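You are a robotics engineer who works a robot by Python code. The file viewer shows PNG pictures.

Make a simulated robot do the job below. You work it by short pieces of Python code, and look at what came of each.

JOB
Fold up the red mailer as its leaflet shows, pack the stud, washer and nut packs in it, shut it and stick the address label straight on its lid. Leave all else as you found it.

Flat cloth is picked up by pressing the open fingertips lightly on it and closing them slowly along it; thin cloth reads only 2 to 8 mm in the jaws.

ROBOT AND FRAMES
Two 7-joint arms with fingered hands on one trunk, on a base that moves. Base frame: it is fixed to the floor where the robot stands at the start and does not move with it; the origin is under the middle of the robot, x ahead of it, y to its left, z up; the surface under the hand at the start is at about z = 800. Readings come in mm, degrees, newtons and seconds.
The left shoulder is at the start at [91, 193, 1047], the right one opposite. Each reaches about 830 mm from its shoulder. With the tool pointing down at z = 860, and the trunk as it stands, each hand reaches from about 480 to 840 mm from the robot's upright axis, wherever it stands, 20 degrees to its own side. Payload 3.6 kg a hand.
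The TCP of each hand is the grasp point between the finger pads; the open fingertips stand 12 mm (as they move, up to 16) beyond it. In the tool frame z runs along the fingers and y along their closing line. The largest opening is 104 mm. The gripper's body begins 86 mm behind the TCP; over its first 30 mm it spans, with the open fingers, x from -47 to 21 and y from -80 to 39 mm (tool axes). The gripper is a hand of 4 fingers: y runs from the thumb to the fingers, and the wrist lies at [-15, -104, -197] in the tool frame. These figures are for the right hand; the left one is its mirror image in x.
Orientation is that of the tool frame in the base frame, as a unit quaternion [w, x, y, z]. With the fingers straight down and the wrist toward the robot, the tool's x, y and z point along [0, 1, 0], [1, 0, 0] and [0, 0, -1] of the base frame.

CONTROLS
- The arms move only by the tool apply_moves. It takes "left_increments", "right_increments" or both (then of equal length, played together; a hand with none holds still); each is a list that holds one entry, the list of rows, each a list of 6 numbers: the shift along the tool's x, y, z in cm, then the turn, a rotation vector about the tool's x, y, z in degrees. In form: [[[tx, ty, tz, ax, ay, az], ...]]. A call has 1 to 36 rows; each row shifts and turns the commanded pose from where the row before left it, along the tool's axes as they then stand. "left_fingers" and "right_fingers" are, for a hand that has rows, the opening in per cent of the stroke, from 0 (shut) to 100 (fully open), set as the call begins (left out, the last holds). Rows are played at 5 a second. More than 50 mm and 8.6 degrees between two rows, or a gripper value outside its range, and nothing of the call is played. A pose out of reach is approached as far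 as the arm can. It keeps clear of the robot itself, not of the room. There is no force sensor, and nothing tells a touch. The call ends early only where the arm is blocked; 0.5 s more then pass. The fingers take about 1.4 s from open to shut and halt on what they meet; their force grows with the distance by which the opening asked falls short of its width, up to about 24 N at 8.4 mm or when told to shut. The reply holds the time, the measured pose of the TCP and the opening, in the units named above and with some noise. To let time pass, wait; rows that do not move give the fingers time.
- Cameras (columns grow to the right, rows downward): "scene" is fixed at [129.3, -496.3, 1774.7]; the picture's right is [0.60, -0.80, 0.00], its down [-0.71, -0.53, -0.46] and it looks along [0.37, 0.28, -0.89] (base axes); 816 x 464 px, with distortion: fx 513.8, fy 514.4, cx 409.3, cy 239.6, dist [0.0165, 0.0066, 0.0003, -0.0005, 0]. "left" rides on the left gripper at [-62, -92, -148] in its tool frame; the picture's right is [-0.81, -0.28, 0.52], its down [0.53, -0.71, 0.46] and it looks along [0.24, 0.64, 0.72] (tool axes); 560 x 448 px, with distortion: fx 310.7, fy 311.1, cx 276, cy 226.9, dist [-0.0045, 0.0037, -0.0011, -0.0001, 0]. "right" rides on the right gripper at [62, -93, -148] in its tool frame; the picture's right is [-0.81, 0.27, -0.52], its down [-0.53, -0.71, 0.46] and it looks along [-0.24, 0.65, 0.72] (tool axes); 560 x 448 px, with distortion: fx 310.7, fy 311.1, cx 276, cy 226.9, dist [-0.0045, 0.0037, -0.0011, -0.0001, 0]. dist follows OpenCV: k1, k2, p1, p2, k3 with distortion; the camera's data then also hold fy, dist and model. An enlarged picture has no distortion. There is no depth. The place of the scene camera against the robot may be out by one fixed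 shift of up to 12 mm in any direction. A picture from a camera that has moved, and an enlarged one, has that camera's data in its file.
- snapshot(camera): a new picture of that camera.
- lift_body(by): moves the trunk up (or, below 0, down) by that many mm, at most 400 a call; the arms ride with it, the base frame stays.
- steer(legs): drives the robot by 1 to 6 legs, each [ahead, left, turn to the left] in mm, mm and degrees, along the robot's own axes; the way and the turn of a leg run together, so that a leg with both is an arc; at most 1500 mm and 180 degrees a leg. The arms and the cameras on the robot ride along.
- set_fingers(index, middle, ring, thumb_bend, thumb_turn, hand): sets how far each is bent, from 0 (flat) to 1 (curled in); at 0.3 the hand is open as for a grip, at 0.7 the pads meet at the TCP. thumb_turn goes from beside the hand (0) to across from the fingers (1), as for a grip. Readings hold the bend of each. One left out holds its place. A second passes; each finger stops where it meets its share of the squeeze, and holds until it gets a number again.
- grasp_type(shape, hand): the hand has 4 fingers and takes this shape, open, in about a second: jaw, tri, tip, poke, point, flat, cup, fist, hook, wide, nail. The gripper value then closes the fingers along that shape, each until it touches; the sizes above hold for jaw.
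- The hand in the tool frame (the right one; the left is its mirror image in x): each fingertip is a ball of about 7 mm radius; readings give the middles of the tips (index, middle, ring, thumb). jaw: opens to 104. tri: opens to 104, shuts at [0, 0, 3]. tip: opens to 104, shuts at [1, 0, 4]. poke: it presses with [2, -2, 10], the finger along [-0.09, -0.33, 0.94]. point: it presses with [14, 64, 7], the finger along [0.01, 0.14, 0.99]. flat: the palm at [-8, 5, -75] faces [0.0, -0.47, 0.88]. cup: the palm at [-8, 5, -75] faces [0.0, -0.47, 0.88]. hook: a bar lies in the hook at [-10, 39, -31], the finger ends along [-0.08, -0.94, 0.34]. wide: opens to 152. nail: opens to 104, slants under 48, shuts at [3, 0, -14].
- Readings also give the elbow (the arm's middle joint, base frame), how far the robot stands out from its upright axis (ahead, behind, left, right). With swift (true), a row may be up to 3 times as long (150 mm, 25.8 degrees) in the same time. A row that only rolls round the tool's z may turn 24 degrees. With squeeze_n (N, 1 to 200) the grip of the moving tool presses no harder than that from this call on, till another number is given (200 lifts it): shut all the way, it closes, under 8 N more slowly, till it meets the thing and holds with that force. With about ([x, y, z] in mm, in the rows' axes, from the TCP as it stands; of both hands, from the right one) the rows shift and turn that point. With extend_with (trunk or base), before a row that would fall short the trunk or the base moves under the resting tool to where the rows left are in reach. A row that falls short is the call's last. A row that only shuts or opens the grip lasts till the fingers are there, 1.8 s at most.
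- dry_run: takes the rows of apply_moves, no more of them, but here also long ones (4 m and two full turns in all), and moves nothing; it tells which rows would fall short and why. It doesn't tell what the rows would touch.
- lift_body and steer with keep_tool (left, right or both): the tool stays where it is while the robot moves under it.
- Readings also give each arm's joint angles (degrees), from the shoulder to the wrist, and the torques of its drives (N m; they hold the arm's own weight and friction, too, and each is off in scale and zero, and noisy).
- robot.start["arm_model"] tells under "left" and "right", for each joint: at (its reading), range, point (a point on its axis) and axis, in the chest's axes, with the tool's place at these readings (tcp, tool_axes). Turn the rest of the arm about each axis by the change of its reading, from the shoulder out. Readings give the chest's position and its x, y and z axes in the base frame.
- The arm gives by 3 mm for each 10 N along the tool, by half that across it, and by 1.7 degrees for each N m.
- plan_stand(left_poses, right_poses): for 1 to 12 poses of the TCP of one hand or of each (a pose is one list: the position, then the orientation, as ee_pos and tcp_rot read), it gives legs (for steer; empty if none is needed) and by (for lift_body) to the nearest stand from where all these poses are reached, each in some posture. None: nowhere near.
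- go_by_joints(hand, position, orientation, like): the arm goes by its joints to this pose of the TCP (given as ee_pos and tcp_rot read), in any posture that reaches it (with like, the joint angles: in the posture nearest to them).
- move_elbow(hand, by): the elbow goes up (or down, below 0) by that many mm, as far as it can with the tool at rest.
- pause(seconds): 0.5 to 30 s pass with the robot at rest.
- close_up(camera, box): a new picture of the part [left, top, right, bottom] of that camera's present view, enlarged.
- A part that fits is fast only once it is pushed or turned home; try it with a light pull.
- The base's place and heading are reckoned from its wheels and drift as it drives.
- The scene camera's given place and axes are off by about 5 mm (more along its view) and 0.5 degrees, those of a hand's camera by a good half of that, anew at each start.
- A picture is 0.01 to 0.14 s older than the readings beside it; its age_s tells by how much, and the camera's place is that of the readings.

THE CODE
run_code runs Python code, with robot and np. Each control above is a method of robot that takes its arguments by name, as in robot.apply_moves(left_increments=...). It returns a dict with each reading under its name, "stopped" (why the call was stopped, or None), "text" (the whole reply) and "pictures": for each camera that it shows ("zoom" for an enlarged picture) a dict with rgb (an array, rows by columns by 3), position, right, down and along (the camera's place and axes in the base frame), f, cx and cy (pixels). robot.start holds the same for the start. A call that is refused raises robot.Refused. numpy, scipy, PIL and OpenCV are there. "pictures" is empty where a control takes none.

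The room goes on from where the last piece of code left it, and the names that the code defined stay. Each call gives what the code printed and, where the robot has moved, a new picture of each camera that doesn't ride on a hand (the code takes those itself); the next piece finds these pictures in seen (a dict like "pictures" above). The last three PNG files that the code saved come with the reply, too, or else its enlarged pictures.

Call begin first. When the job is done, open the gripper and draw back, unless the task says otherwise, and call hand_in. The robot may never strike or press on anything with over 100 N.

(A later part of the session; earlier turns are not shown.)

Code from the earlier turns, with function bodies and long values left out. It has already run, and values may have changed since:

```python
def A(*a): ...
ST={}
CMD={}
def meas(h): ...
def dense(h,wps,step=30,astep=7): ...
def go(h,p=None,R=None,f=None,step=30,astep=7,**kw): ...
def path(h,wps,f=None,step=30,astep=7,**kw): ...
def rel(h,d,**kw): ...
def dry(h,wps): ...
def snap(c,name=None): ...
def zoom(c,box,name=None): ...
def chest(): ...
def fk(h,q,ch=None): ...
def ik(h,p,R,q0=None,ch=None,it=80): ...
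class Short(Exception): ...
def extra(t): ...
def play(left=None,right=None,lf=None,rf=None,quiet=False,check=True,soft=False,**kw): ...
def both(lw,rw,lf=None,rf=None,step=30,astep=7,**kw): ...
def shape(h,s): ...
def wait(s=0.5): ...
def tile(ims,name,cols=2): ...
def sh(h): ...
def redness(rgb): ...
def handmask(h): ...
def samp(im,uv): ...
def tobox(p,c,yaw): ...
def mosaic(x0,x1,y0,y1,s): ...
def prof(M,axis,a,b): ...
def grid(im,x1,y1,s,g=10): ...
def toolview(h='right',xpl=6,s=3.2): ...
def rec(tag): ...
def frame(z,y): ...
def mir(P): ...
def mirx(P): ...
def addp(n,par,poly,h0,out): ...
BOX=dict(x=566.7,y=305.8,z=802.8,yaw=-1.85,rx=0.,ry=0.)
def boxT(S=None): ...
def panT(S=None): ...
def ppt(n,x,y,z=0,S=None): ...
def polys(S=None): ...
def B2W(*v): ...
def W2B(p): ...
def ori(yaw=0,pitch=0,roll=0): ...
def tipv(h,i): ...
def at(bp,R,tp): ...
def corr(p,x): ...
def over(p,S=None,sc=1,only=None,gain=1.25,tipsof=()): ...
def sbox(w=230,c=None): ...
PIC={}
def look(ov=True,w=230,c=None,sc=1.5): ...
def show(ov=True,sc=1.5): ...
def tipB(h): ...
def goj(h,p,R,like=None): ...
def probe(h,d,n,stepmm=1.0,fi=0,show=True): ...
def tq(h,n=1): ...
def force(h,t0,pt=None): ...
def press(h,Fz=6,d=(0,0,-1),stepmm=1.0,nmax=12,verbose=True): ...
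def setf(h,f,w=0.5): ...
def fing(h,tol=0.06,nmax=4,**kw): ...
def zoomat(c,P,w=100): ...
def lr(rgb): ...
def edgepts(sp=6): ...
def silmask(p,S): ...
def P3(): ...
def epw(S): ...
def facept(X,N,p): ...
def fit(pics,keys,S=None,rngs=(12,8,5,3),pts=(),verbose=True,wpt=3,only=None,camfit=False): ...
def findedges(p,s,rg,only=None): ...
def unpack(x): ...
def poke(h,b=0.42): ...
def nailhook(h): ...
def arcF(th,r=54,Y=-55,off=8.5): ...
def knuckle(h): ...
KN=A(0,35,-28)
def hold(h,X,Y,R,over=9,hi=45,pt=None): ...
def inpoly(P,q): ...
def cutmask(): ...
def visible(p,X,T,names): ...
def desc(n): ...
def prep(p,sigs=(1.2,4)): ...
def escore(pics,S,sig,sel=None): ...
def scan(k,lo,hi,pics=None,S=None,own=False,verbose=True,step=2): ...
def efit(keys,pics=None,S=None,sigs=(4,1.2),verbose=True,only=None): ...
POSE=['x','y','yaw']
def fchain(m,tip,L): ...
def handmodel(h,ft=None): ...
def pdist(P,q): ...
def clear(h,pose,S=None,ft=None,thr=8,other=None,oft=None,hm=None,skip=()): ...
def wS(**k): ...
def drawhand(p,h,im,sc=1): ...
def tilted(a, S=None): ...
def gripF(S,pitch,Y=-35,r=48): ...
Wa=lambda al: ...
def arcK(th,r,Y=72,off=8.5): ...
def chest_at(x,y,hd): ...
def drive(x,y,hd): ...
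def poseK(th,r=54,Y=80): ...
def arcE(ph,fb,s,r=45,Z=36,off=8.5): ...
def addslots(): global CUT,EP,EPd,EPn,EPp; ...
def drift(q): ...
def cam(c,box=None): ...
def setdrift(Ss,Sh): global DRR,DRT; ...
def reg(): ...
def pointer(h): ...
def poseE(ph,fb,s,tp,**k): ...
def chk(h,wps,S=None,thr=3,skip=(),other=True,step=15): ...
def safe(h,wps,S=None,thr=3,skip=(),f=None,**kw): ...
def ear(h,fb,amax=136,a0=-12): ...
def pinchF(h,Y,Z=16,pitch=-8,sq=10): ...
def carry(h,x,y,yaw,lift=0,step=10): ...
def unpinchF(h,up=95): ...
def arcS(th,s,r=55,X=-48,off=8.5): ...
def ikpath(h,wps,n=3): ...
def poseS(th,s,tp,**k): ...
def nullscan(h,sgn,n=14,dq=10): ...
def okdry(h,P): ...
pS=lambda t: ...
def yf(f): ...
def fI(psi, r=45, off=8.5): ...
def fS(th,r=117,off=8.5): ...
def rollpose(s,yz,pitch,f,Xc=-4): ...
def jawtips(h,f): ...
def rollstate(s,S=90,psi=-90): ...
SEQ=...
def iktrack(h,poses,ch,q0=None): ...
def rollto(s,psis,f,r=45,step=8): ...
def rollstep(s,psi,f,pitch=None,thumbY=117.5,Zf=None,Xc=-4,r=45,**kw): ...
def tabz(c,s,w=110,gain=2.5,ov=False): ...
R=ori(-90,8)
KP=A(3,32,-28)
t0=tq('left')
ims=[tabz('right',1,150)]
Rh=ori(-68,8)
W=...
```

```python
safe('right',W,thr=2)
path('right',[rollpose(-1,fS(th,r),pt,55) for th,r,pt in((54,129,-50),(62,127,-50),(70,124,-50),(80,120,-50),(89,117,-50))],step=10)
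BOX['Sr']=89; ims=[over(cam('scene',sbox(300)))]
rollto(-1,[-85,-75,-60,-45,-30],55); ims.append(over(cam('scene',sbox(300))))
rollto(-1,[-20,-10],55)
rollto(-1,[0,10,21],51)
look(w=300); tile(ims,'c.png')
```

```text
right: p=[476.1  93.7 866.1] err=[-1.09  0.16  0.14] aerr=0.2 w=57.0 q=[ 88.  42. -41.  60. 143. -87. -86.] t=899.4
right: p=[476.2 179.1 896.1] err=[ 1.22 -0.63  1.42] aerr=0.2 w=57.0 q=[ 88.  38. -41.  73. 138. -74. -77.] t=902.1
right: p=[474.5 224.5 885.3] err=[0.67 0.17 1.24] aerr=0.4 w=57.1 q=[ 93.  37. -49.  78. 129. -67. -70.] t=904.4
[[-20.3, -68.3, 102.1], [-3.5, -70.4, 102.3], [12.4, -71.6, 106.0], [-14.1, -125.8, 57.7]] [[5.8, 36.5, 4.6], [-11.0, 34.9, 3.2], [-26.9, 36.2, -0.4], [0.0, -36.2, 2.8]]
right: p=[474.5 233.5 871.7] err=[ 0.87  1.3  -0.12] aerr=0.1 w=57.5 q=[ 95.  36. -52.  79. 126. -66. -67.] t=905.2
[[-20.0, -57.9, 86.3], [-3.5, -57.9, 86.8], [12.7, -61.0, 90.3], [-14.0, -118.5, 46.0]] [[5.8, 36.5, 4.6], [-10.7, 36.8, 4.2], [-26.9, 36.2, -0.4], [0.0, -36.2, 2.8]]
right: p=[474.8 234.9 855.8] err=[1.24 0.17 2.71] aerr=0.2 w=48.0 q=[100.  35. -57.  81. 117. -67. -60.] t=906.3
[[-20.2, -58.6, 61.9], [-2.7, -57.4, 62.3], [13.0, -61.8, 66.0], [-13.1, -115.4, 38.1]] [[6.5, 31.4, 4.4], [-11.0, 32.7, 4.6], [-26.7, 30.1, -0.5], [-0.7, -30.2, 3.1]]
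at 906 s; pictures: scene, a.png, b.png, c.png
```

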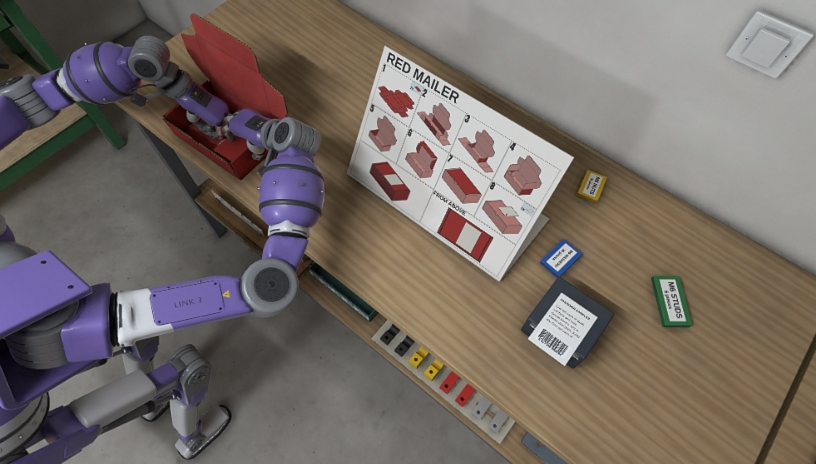

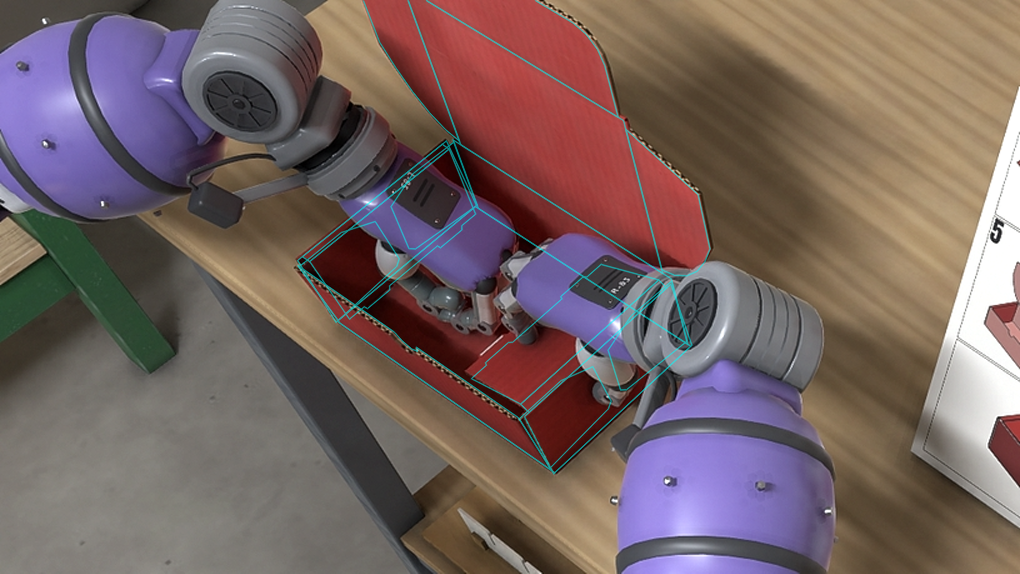

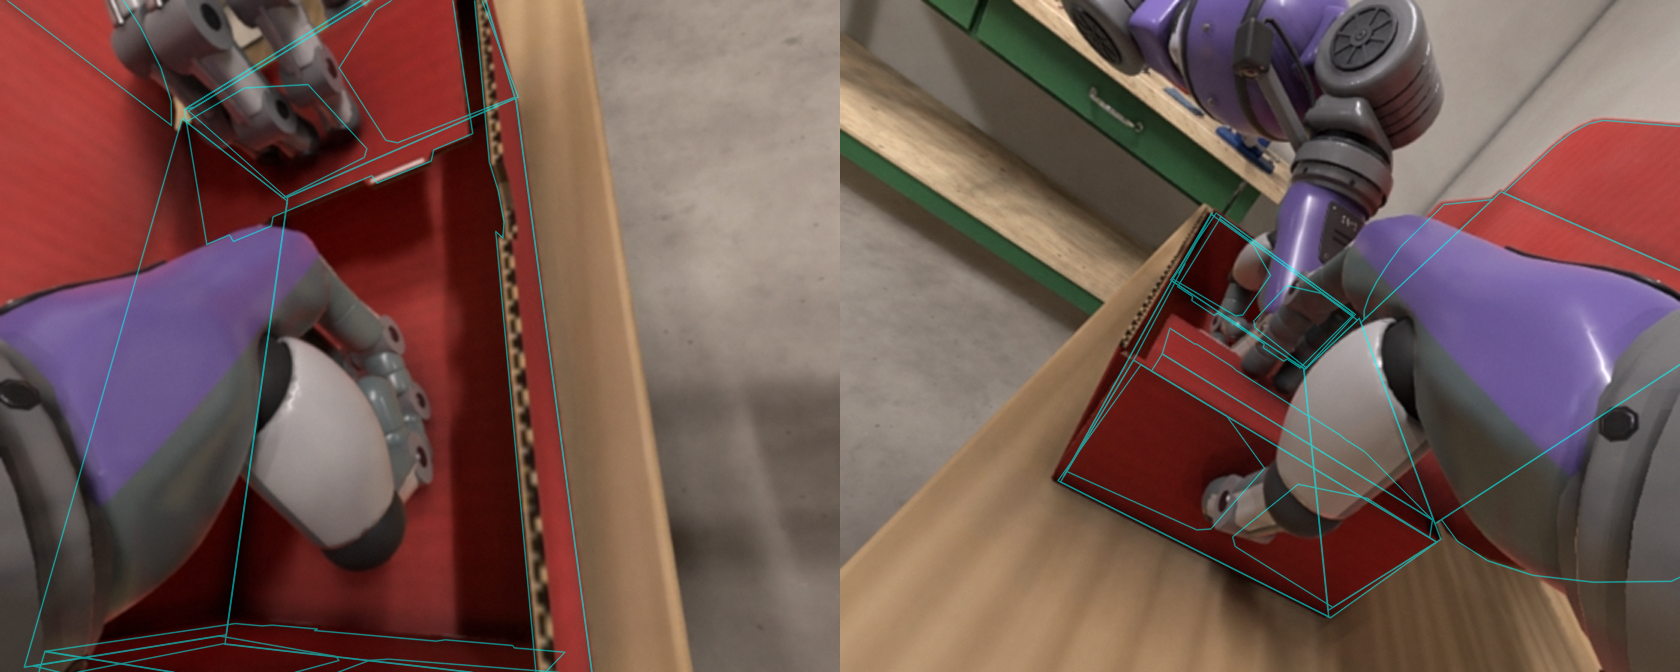

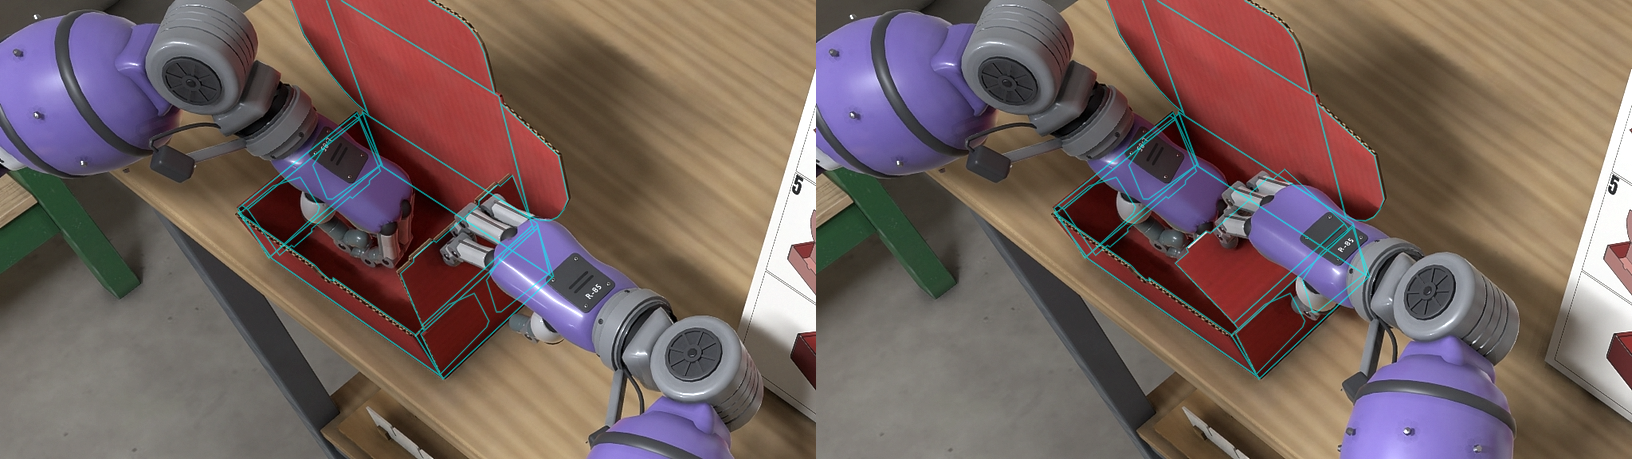

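```python
for psi,f in((30,46),(38,42),(45,38),(52,34),(59,30),(66,26)):
    rollstep(-1,psi,f)
ims=[tabz('left',-1,170)]
for psi,f,zf in((73,21,26),(79,16,24),(85,11,22)):
    rollstep(-1,psi,f,thumbY=118,Zf=zf); wait(0.5); print(ST['right_grip_width'])
ims.append(tabz('left',-1,170))
go('right',CMD['right'][0]+A(0,0.5,1),None,f=0); wait(1.0); print(ST['right_grip_width'],tipB('right').round(1).tolist())
ims.append(tabz('left',-1,170))
BOX.update(rollstate(-1,90,90))
look(w=300)
tile(ims,'c.png')
```

```text
30 46 w 47.5 [[-56.9, 53.1], [-56.3, 53.8], [-62.1, 56.3], [-117.7, 33.9]] err [ 0.88 -0.32  1.31]
38 42 w 43.8 [[-60.4, 47.0], [-60.4, 47.4], [-64.7, 49.5], [-117.1, 34.8]] err [ 1.74 -0.91  1.55]
45 38 w 41.3 [[-62.4, 42.2], [-62.4, 42.9], [-66.4, 45.4], [-115.6, 35.0]] err [0.4  0.7  1.35]
52 34 w 35.7 [[-68.6, 37.9], [-67.9, 37.6], [-68.9, 42.0], [-116.1, 32.7]] err [ 0.45 -0.07  2.17]
59 30 w 32.4 [[-74.4, 34.0], [-72.9, 34.1], [-72.2, 36.6], [-115.3, 31.7]] err [ 1.69 -0.85  1.47]
66 26 w 28.4 [[-80.8, 30.4], [-79.5, 32.2], [-79.1, 33.6], [-115.6, 31.2]] err [ 0.46 -2.04  2.52]
73 21 w 24.2 [[-81.8, 28.5], [-82.5, 29.1], [-82.3, 32.6], [-115.1, 30.8]] err [ 0.59 -0.36  2.93]
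23.5
79 16 w 22.2 [[-84.9, 28.2], [-84.2, 28.6], [-85.0, 29.9], [-114.4, 30.5]] err [0.04 1.17 3.65]
19.7
85 11 w 18.2 [[-85.3, 27.2], [-84.0, 27.8], [-85.1, 31.0], [-115.5, 31.6]] err [-0.33  4.24  5.68]
18.5
right: p=[474.8 223.8 834.5] err=[0.87 2.74 4.18] aerr=0.8 w=17.6 q=[115.  29. -74.  81.  99. -76. -43.] t=915.4
17.7 [[-21.4, -86.7, 29.0], [-2.7, -85.6, 30.7], [14.0, -85.8, 33.0], [-13.2, -115.1, 33.4]]
at 918 s; pictures: scene, a.png, b.png, c.png
```

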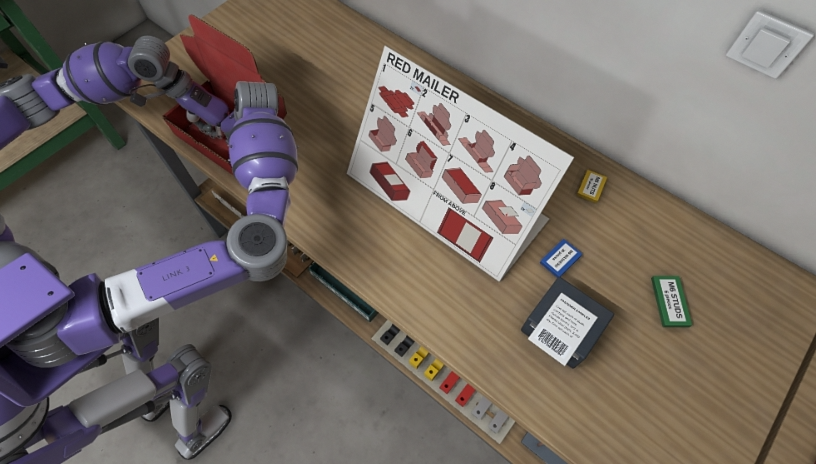

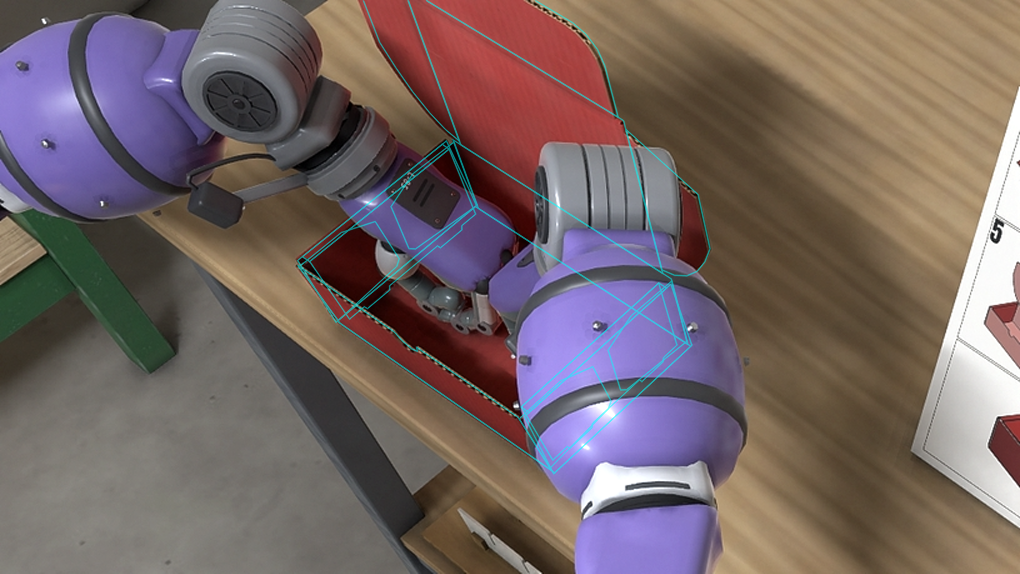

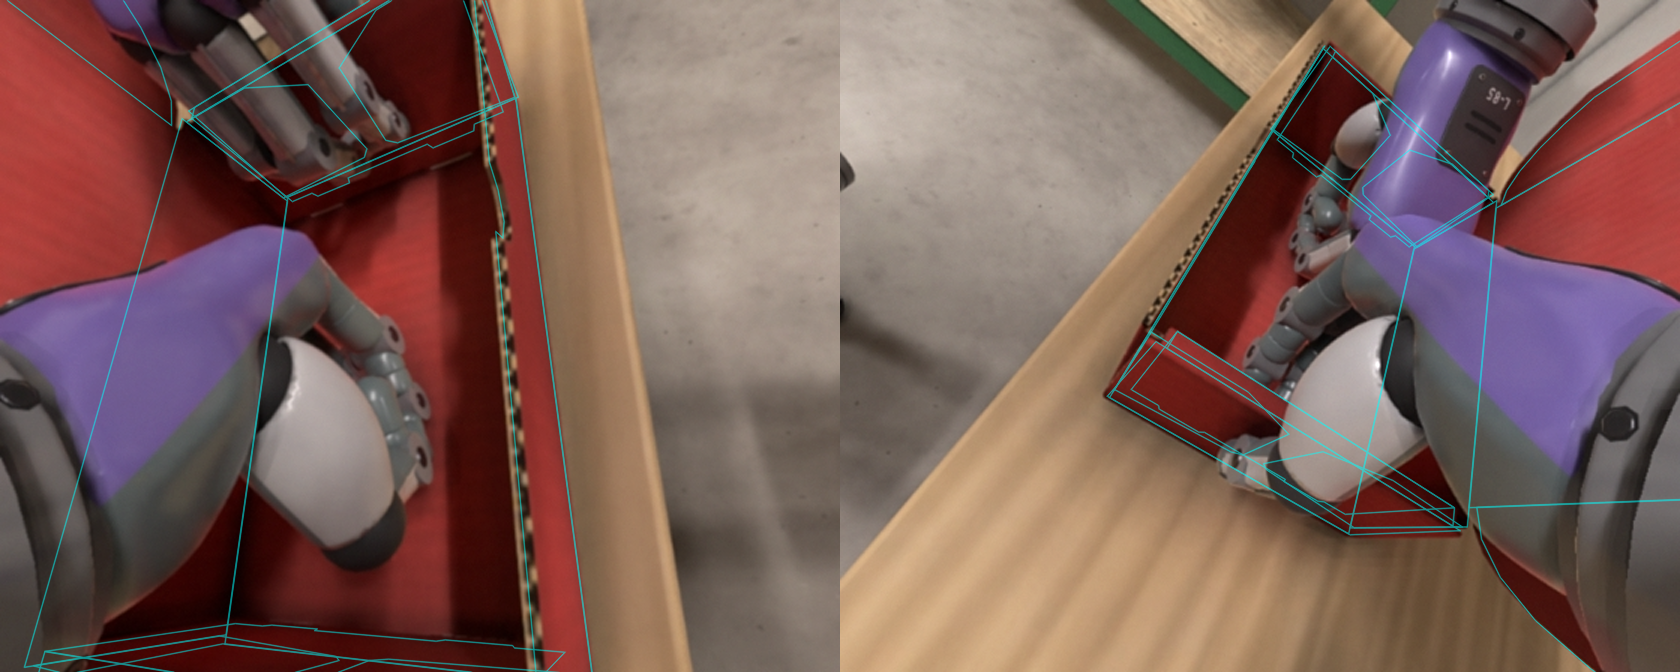

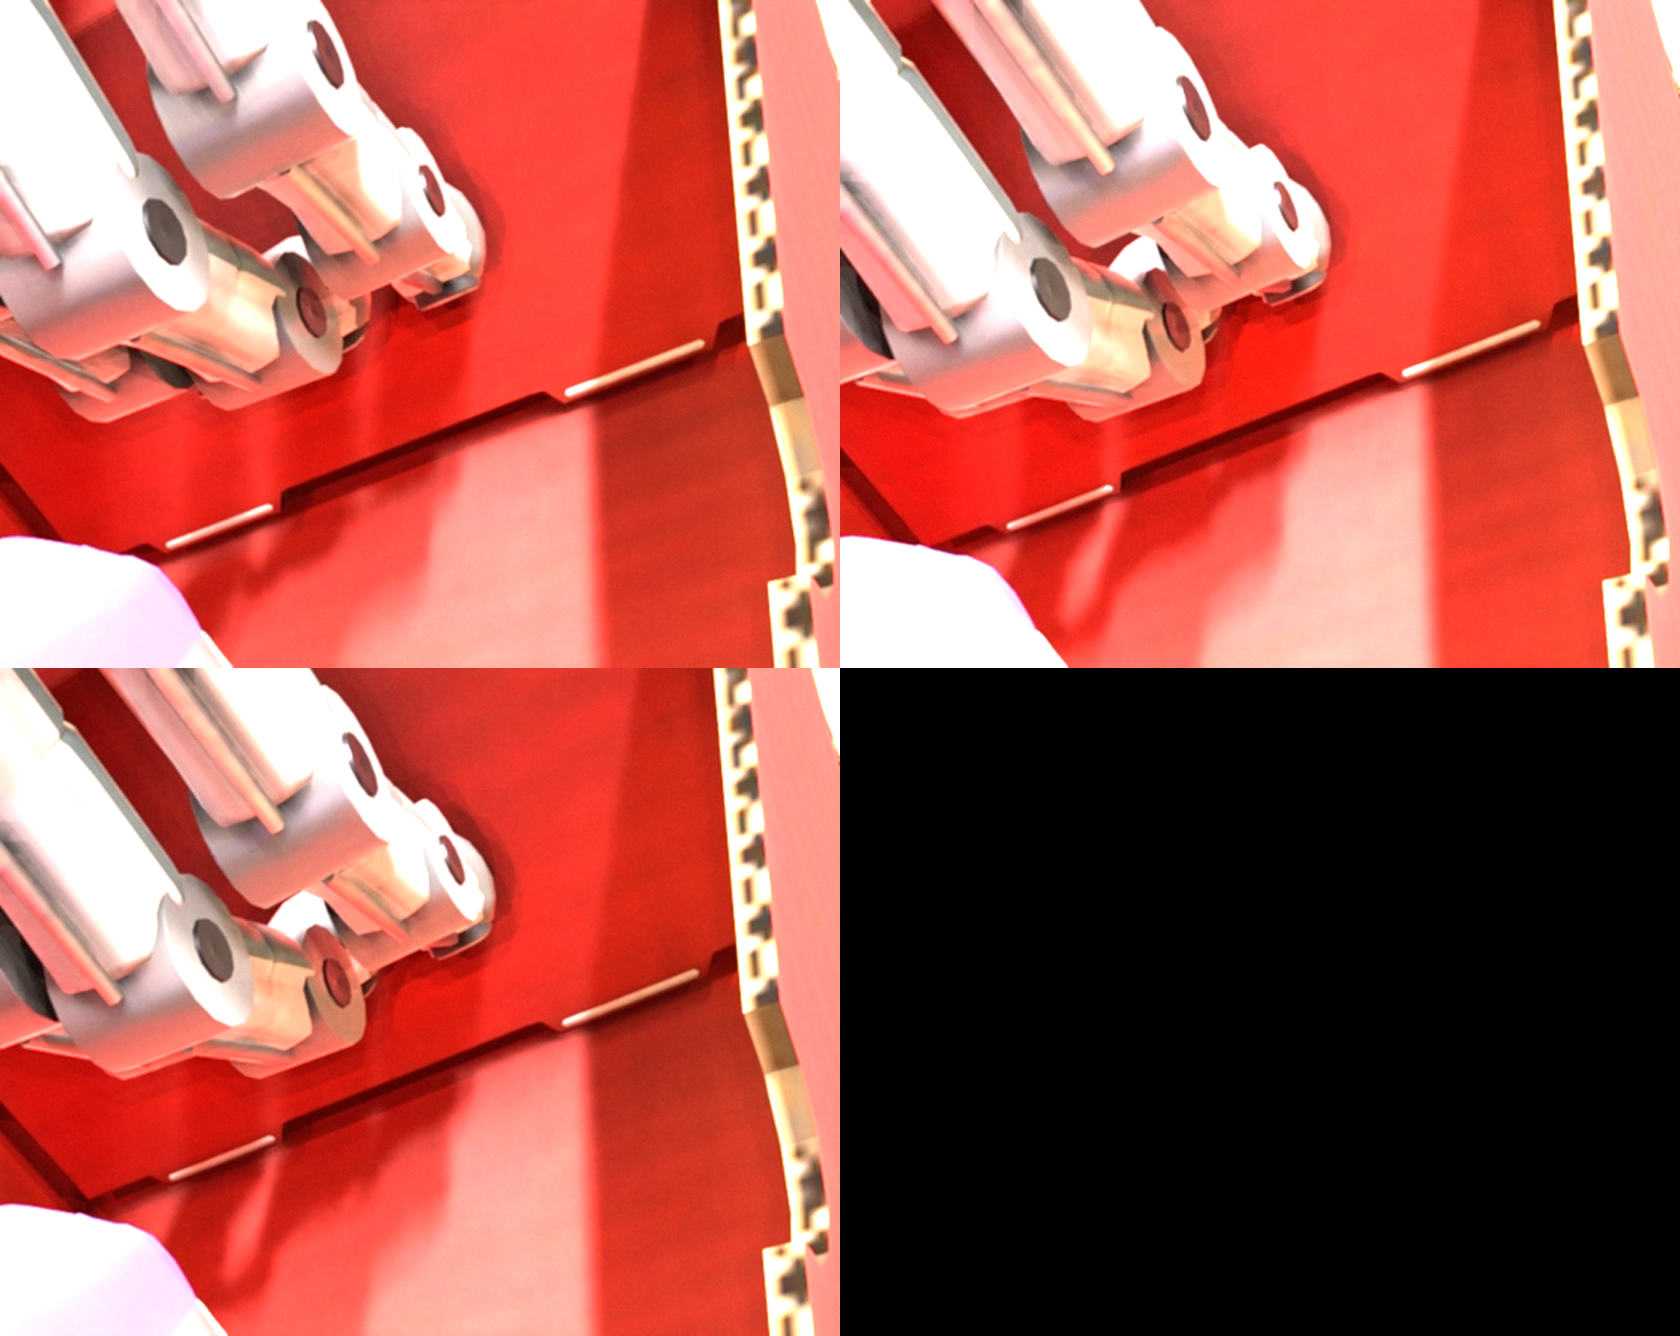

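```python
ims=[]
go('right',CMD['right'][0]+A(0,1,5),None); wait(0.5); print(ST['right_grip_width'],tipB('right').round(1).tolist())
ims.append(tabz('left',-1,170))
if ST['right_grip_width']>13:
    p0,R0=CMD['right']; c=B2W(-12,-109,33); R1=ori(90,-1); dR=R1@R0.T
    go('right',c+dR@(p0-c)+A(0,-1,1),R1,astep=2); wait(0.5); print(ST['right_grip_width'],tipB('right').round(1).tolist())
    ims.append(tabz('left',-1,170))
tile(ims,'c.png')
```

```text
right: p=[474.9 220.9 834.1] err=[ 0.97 -1.16 -1.22] aerr=0.1 w=16.0 q=[115.  29. -74.  81.  99. -77. -42.] t=921.1
15.9 [[-19.7, -91.3, 27.2], [-3.0, -90.4, 28.6], [13.3, -91.8, 30.3], [-13.6, -115.3, 31.0]]
right: p=[474.  219.2 836.2] err=[ 0.07 -1.83 -1.17] aerr=0.7 w=11.2 q=[111.  32. -70.  82. 103. -74. -47.] t=923.0
11.2 [[-21.2, -95.8, 30.9], [-5.0, -95.3, 32.7], [11.1, -94.5, 35.4], [-15.1, -113.4, 32.3]]
at 924 s; pictures: scene, c.png
```

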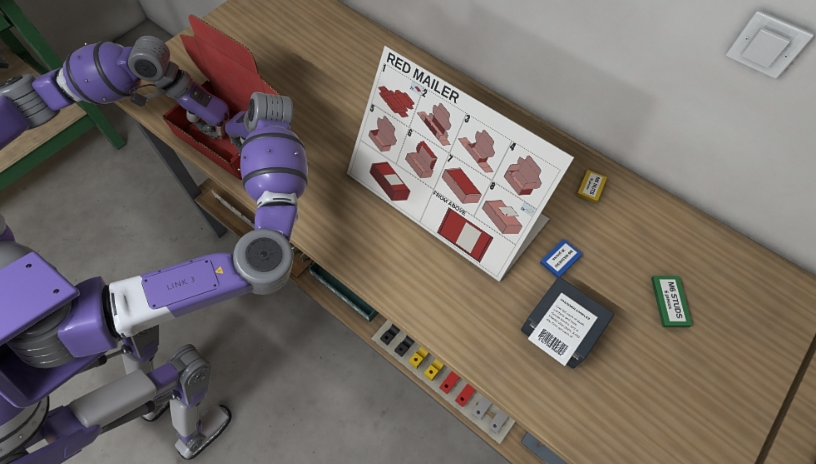

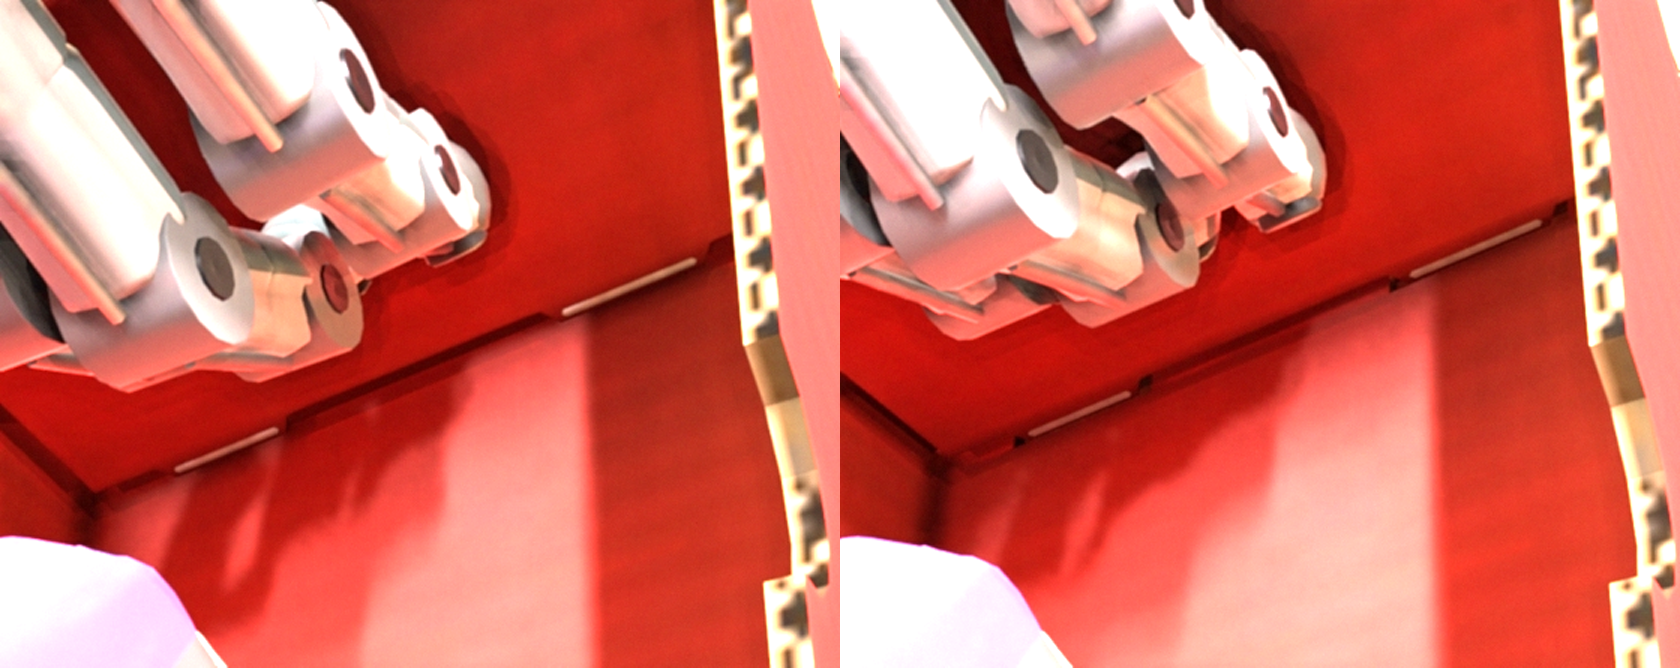

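```python
ims=[]
go('right',CMD['right'][0]+A(0,-1,-3),None,f=0,squeeze_n=9); wait(0.5)
p0,R0=CMD['right']; c=B2W(-12,-109,31); R1=ori(90,14); dR=R1@R0.T
go('right',c+dR@(p0-c)+A(0,0,-2),R1,astep=2); print(ST['right_grip_width'],tipB('right').round(1).tolist())
ims.append(tabz('left',-1,170))
go('right',*at([-15,-104.5,30],ori(90,8),[0,0,3]),f=16,astep=3); wait(0.8); print(ST['right_grip_width'])
ims.append(tabz('left',-1,170))
go('right',None,None,f=28,squeeze_n=200); wait(0.8); print(ST['right_grip_width'])
ims.append(tabz('left',-1,170))
tile(ims,'c.png')
```

```text
right: p=[474.2 219.3 836. ] err=[ 0.27 -0.73  1.63] aerr=0.3 w=11.4 q=[111.  32. -70.  81. 103. -74. -47.] t=924.2
right: p=[474.9 220.2 833.1] err=[0.97 0.15 2.07] aerr=0.2 w=12.1 q=[117.  26. -76.  79.  95. -81. -40.] t=926.8
12.1 [[-19.9, -95.1, 25.6], [-2.3, -94.8, 27.2], [12.8, -90.4, 28.0], [-14.3, -115.8, 31.2]]
right: p=[473.9 220.7 836.4] err=[-0.04  0.83  0.83] aerr=0.2 w=14.6 q=[116.  29. -74.  81.  99. -77. -42.] t=927.6
14.6
right: p=[473.9 220.7 836.5] err=[-0.04  0.83  0.93] aerr=0.2 w=29.1 q=[116.  29. -74.  81.  99. -77. -42.] t=929.3
29.6
at 930 s; pictures: scene, c.png
```

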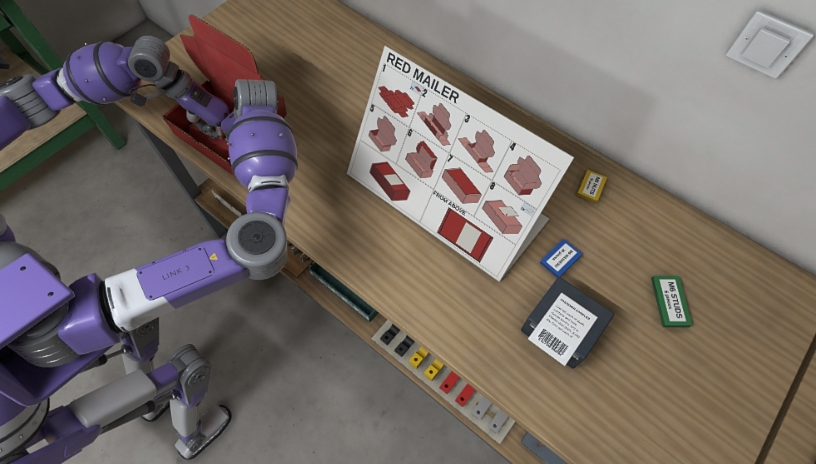

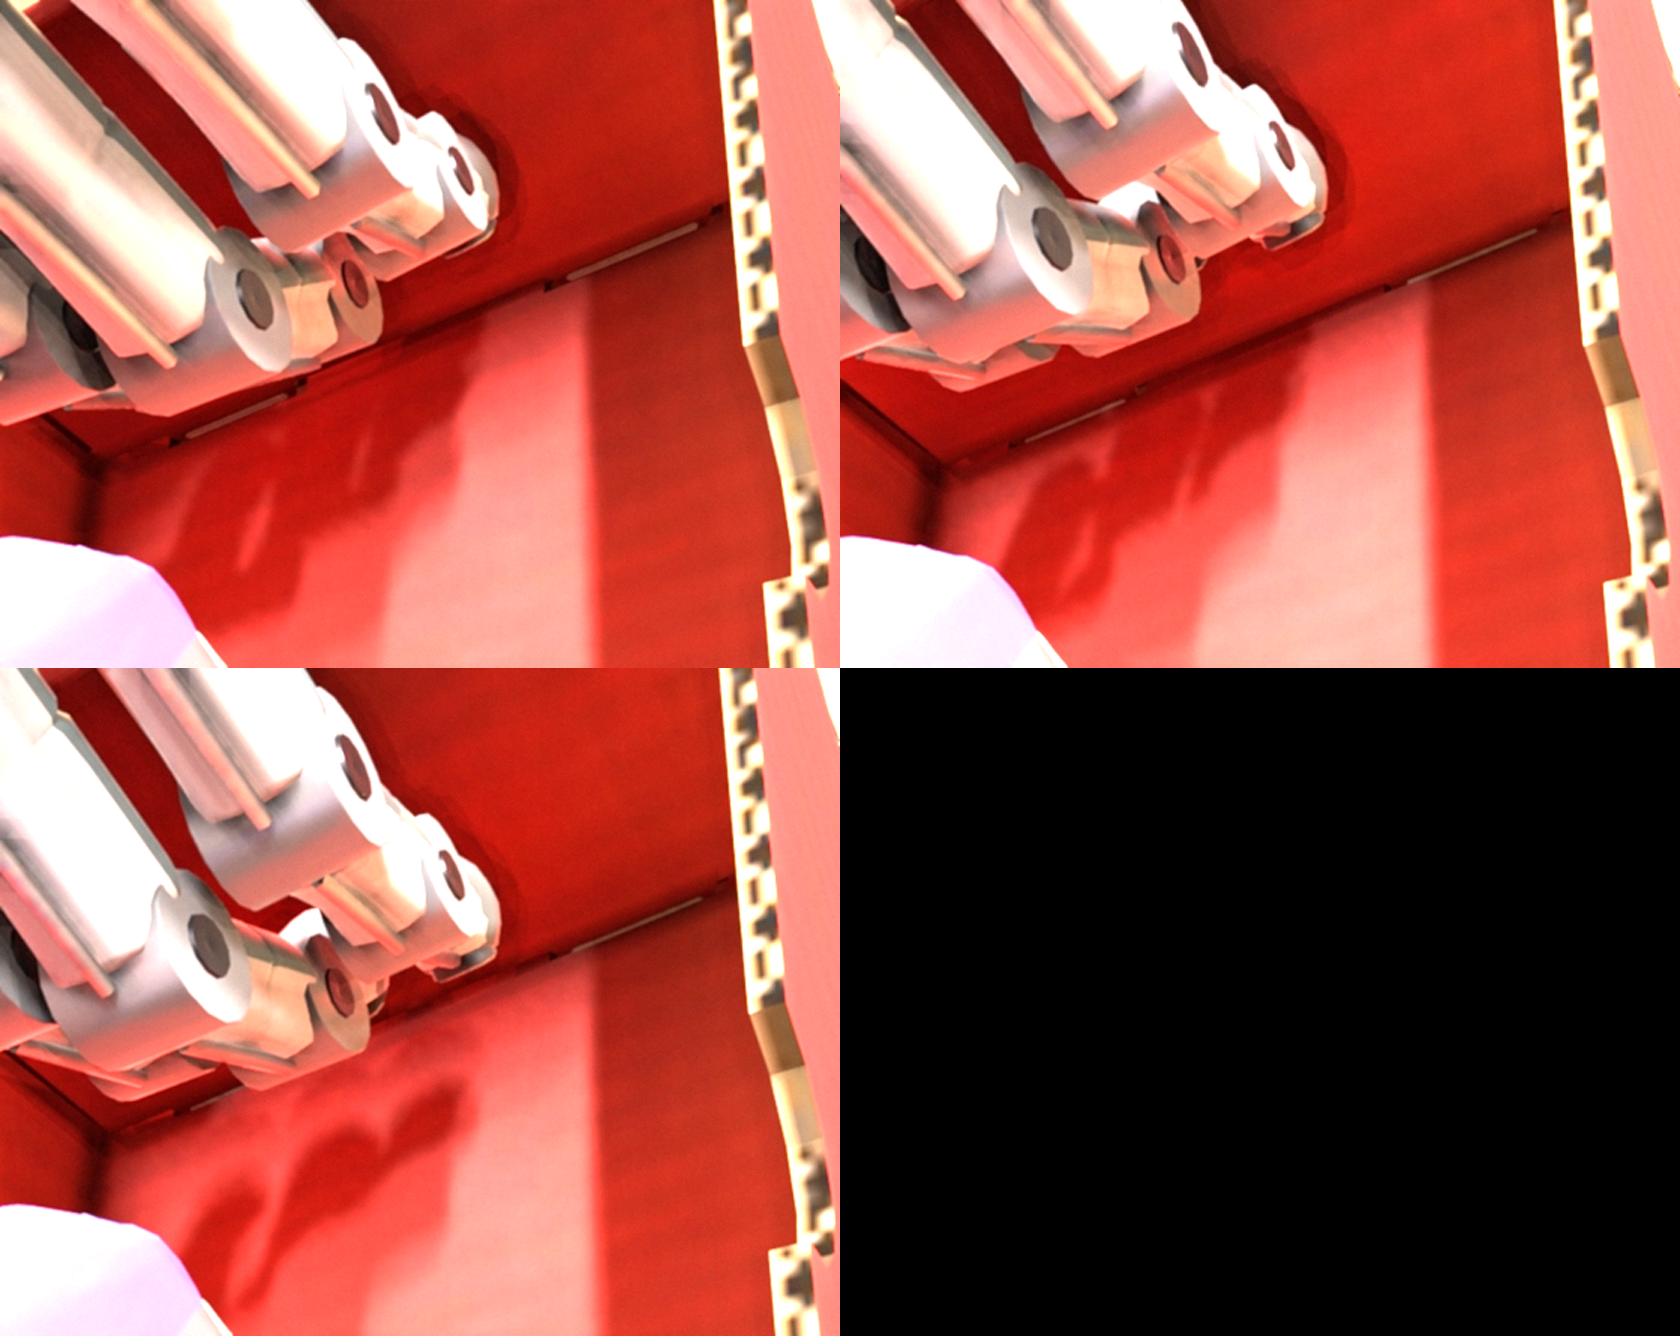

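```python
path('right',[at([-15,-106,90],ori(90,5),[0,0,3]),at([-20,-120,150],ori(85,5),[0,0,3])],step=15)
knuckle('right'); fing('right',index=1.0)
ims=[tabz('left',-1,150)]
R=ori(90,8); KP=A(-3,32,-28)
safe('right',[at([-8,-98,110],R,KP),at([-8,-98,80],R,KP)],thr=0.5,step=15,skip=('Pr','Sr','Ir','eFr','eKr'))
t0=tq('right')
for z in (72,67,64,61,58,55):
    go('right',*at([-8,-98,z],R,KP),quiet=True); F=force('right',t0); print(z,F.round(1),W2B(meas('right')[0]+meas('right')[1]@KP).round(1))
    if F[2]>15: break
go('right',*at([-8,-98,100],R,KP),step=10)
safe('right',[at([-25,-130,170],ori(80,0),KP)],thr=2)
ims.append(tabz('left',-1,150)); look(w=300); tile(ims,'c.png')
```

```text
right: p=[470.9 204.1 957.1] err=[1.53 0.01 1.51] aerr=0.3 w=29.6 q=[126.  31. -68.  81. 105. -86. -34.] t=932.6
right [[4.1, -12.7, -17.8], [-9.9, -6.5, -57.2], [-25.2, -9.4, -62.3], [5.6, -2.9, -41.5]] [0.82, 1.0, 1.0, 1.0, 1.0]
right: p=[477.6 192.9 860.2] err=[-1.1   2.42  0.87] aerr=0.2 w=10.8 q=[117.  32. -72.  80. 101. -81. -44.] t=944.3
72 [-0.2  0.1  0.4] [ -8.3 -96.4  71.5]
67 [0.1 0.6 3.7] [ -7.8 -97.1  69.5]
64 [-0.6  0.2  9.8] [ -6.4 -96.5  69.1]
61 [ 0.9 -1.3 13.7] [ -7.8 -96.1  69.9]
58 [-1.5  0.9 18.8] [ -7.4 -96.   68.7]
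right: p=[478.4 192.  879.7] err=[-0.3   1.52  0.37] aerr=0.2 w=10.6 q=[119.  31. -72.  79. 102. -83. -44.] t=949.0
right: p=[456.5 161.8 945.5] err=[-0.4 -0.7  0.9] aerr=0.1 w=10.6 q=[120.  42. -65.  90. 106. -81. -32.] t=950.2
at 950 s; pictures: scene, a.png, b.png, c.png
```

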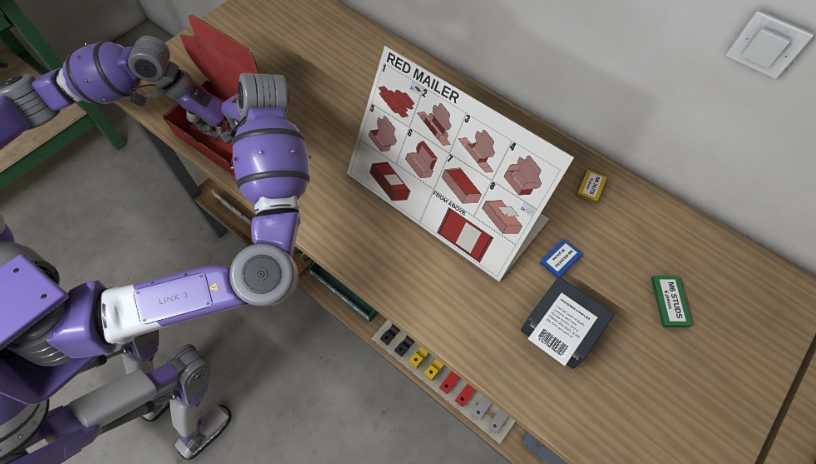

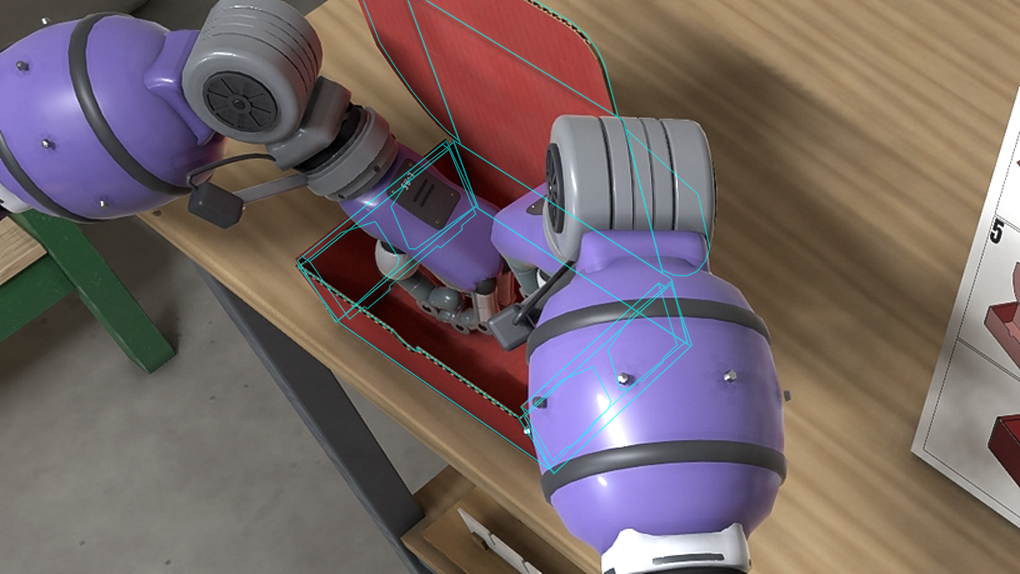

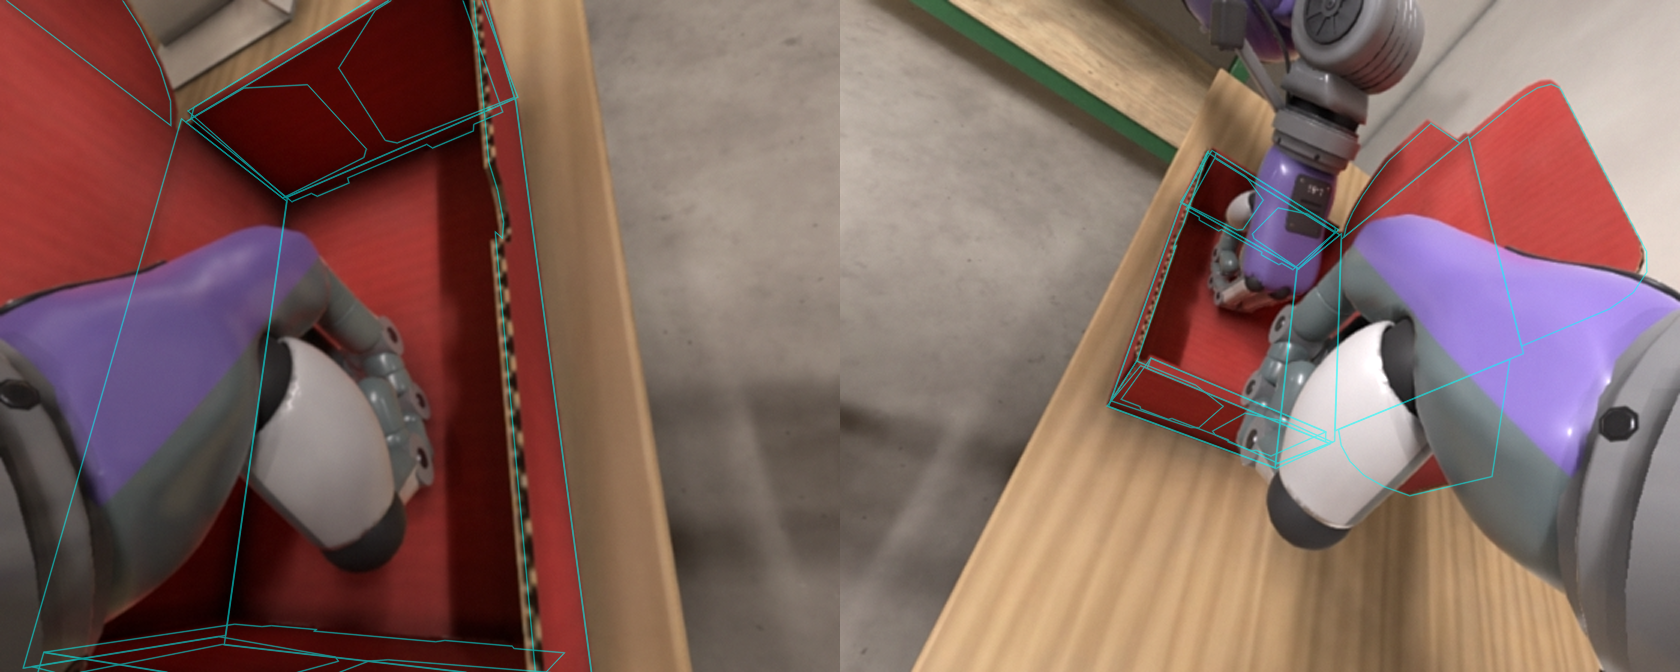

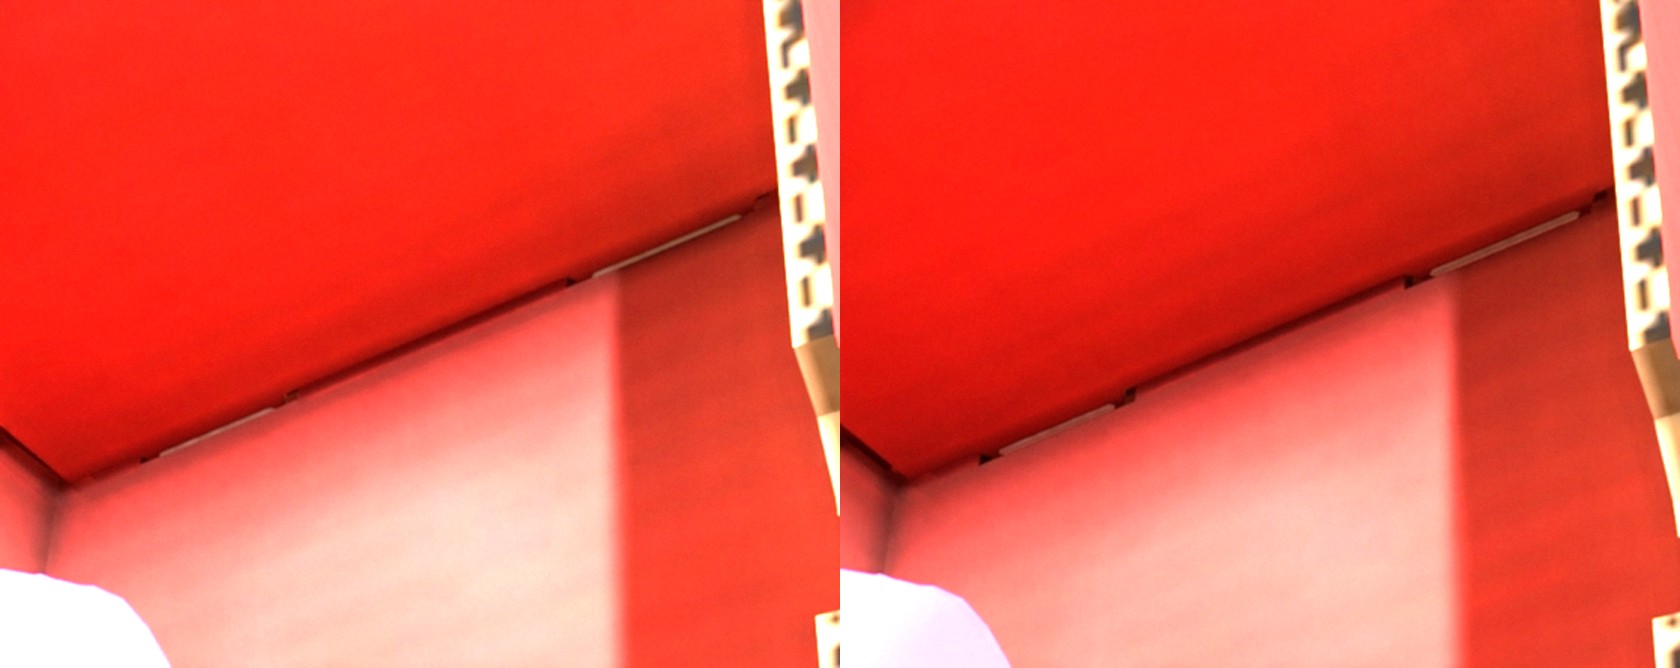

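```python
go('left',CMD['left'][0]+A(0,0,30),step=8,quiet=True)
safe('right',[at([-60,-200,200],ori(45,0),KP)],thr=2)
safe('left',[at([0,5,130],ori(-68,8),KN),at([-50,110,200],ori(-45,0),KN)],thr=2)
shape('left','jaw'); shape('right','jaw'); wait(1.5)
look(w=300); BOX.update(efit(POSE+['F','K','L'])); S=efit(['Sl','Sr'],only=['Sl','Sr','Pl','Pr']); show()
tile([over(zoomat('left',B2W(-60,104,60),120),only=['none'],gain=1.8),over(zoomat('right',B2W(-60,-104,60),120),only=['none'],gain=1.8),over(zoomat('left',B2W(0,-100,0),120),only=['none'],gain=2.2),over(zoomat('right',B2W(0,100,0),120),only=['none'],gain=2.2)],'c.png')
```

```text
right: p=[407.3 101.9 974.1] err=[ 0.09  0.21 -0.5 ] aerr=0.3 w=10.6 q=[125.  61. -65. 116.  95. -76.  10.] t=953.5
left: p=[408.3 454.4 975.4] err=[ 0.22 -2.68  0.8 ] aerr=0.2 w=9.2 q=[106.  58. -39. 115.  88. -89.   9.] t=955.8
efit {'x': 484.6, 'y': 324.2, 'yaw': 1.5, 'F': 88.5, 'K': 86.0, 'L': 1.1} score 184
efit {'Sl': 89.7, 'Sr': 88.7} score 33
at 965 s; pictures: scene, a.png, b.png, c.png
```

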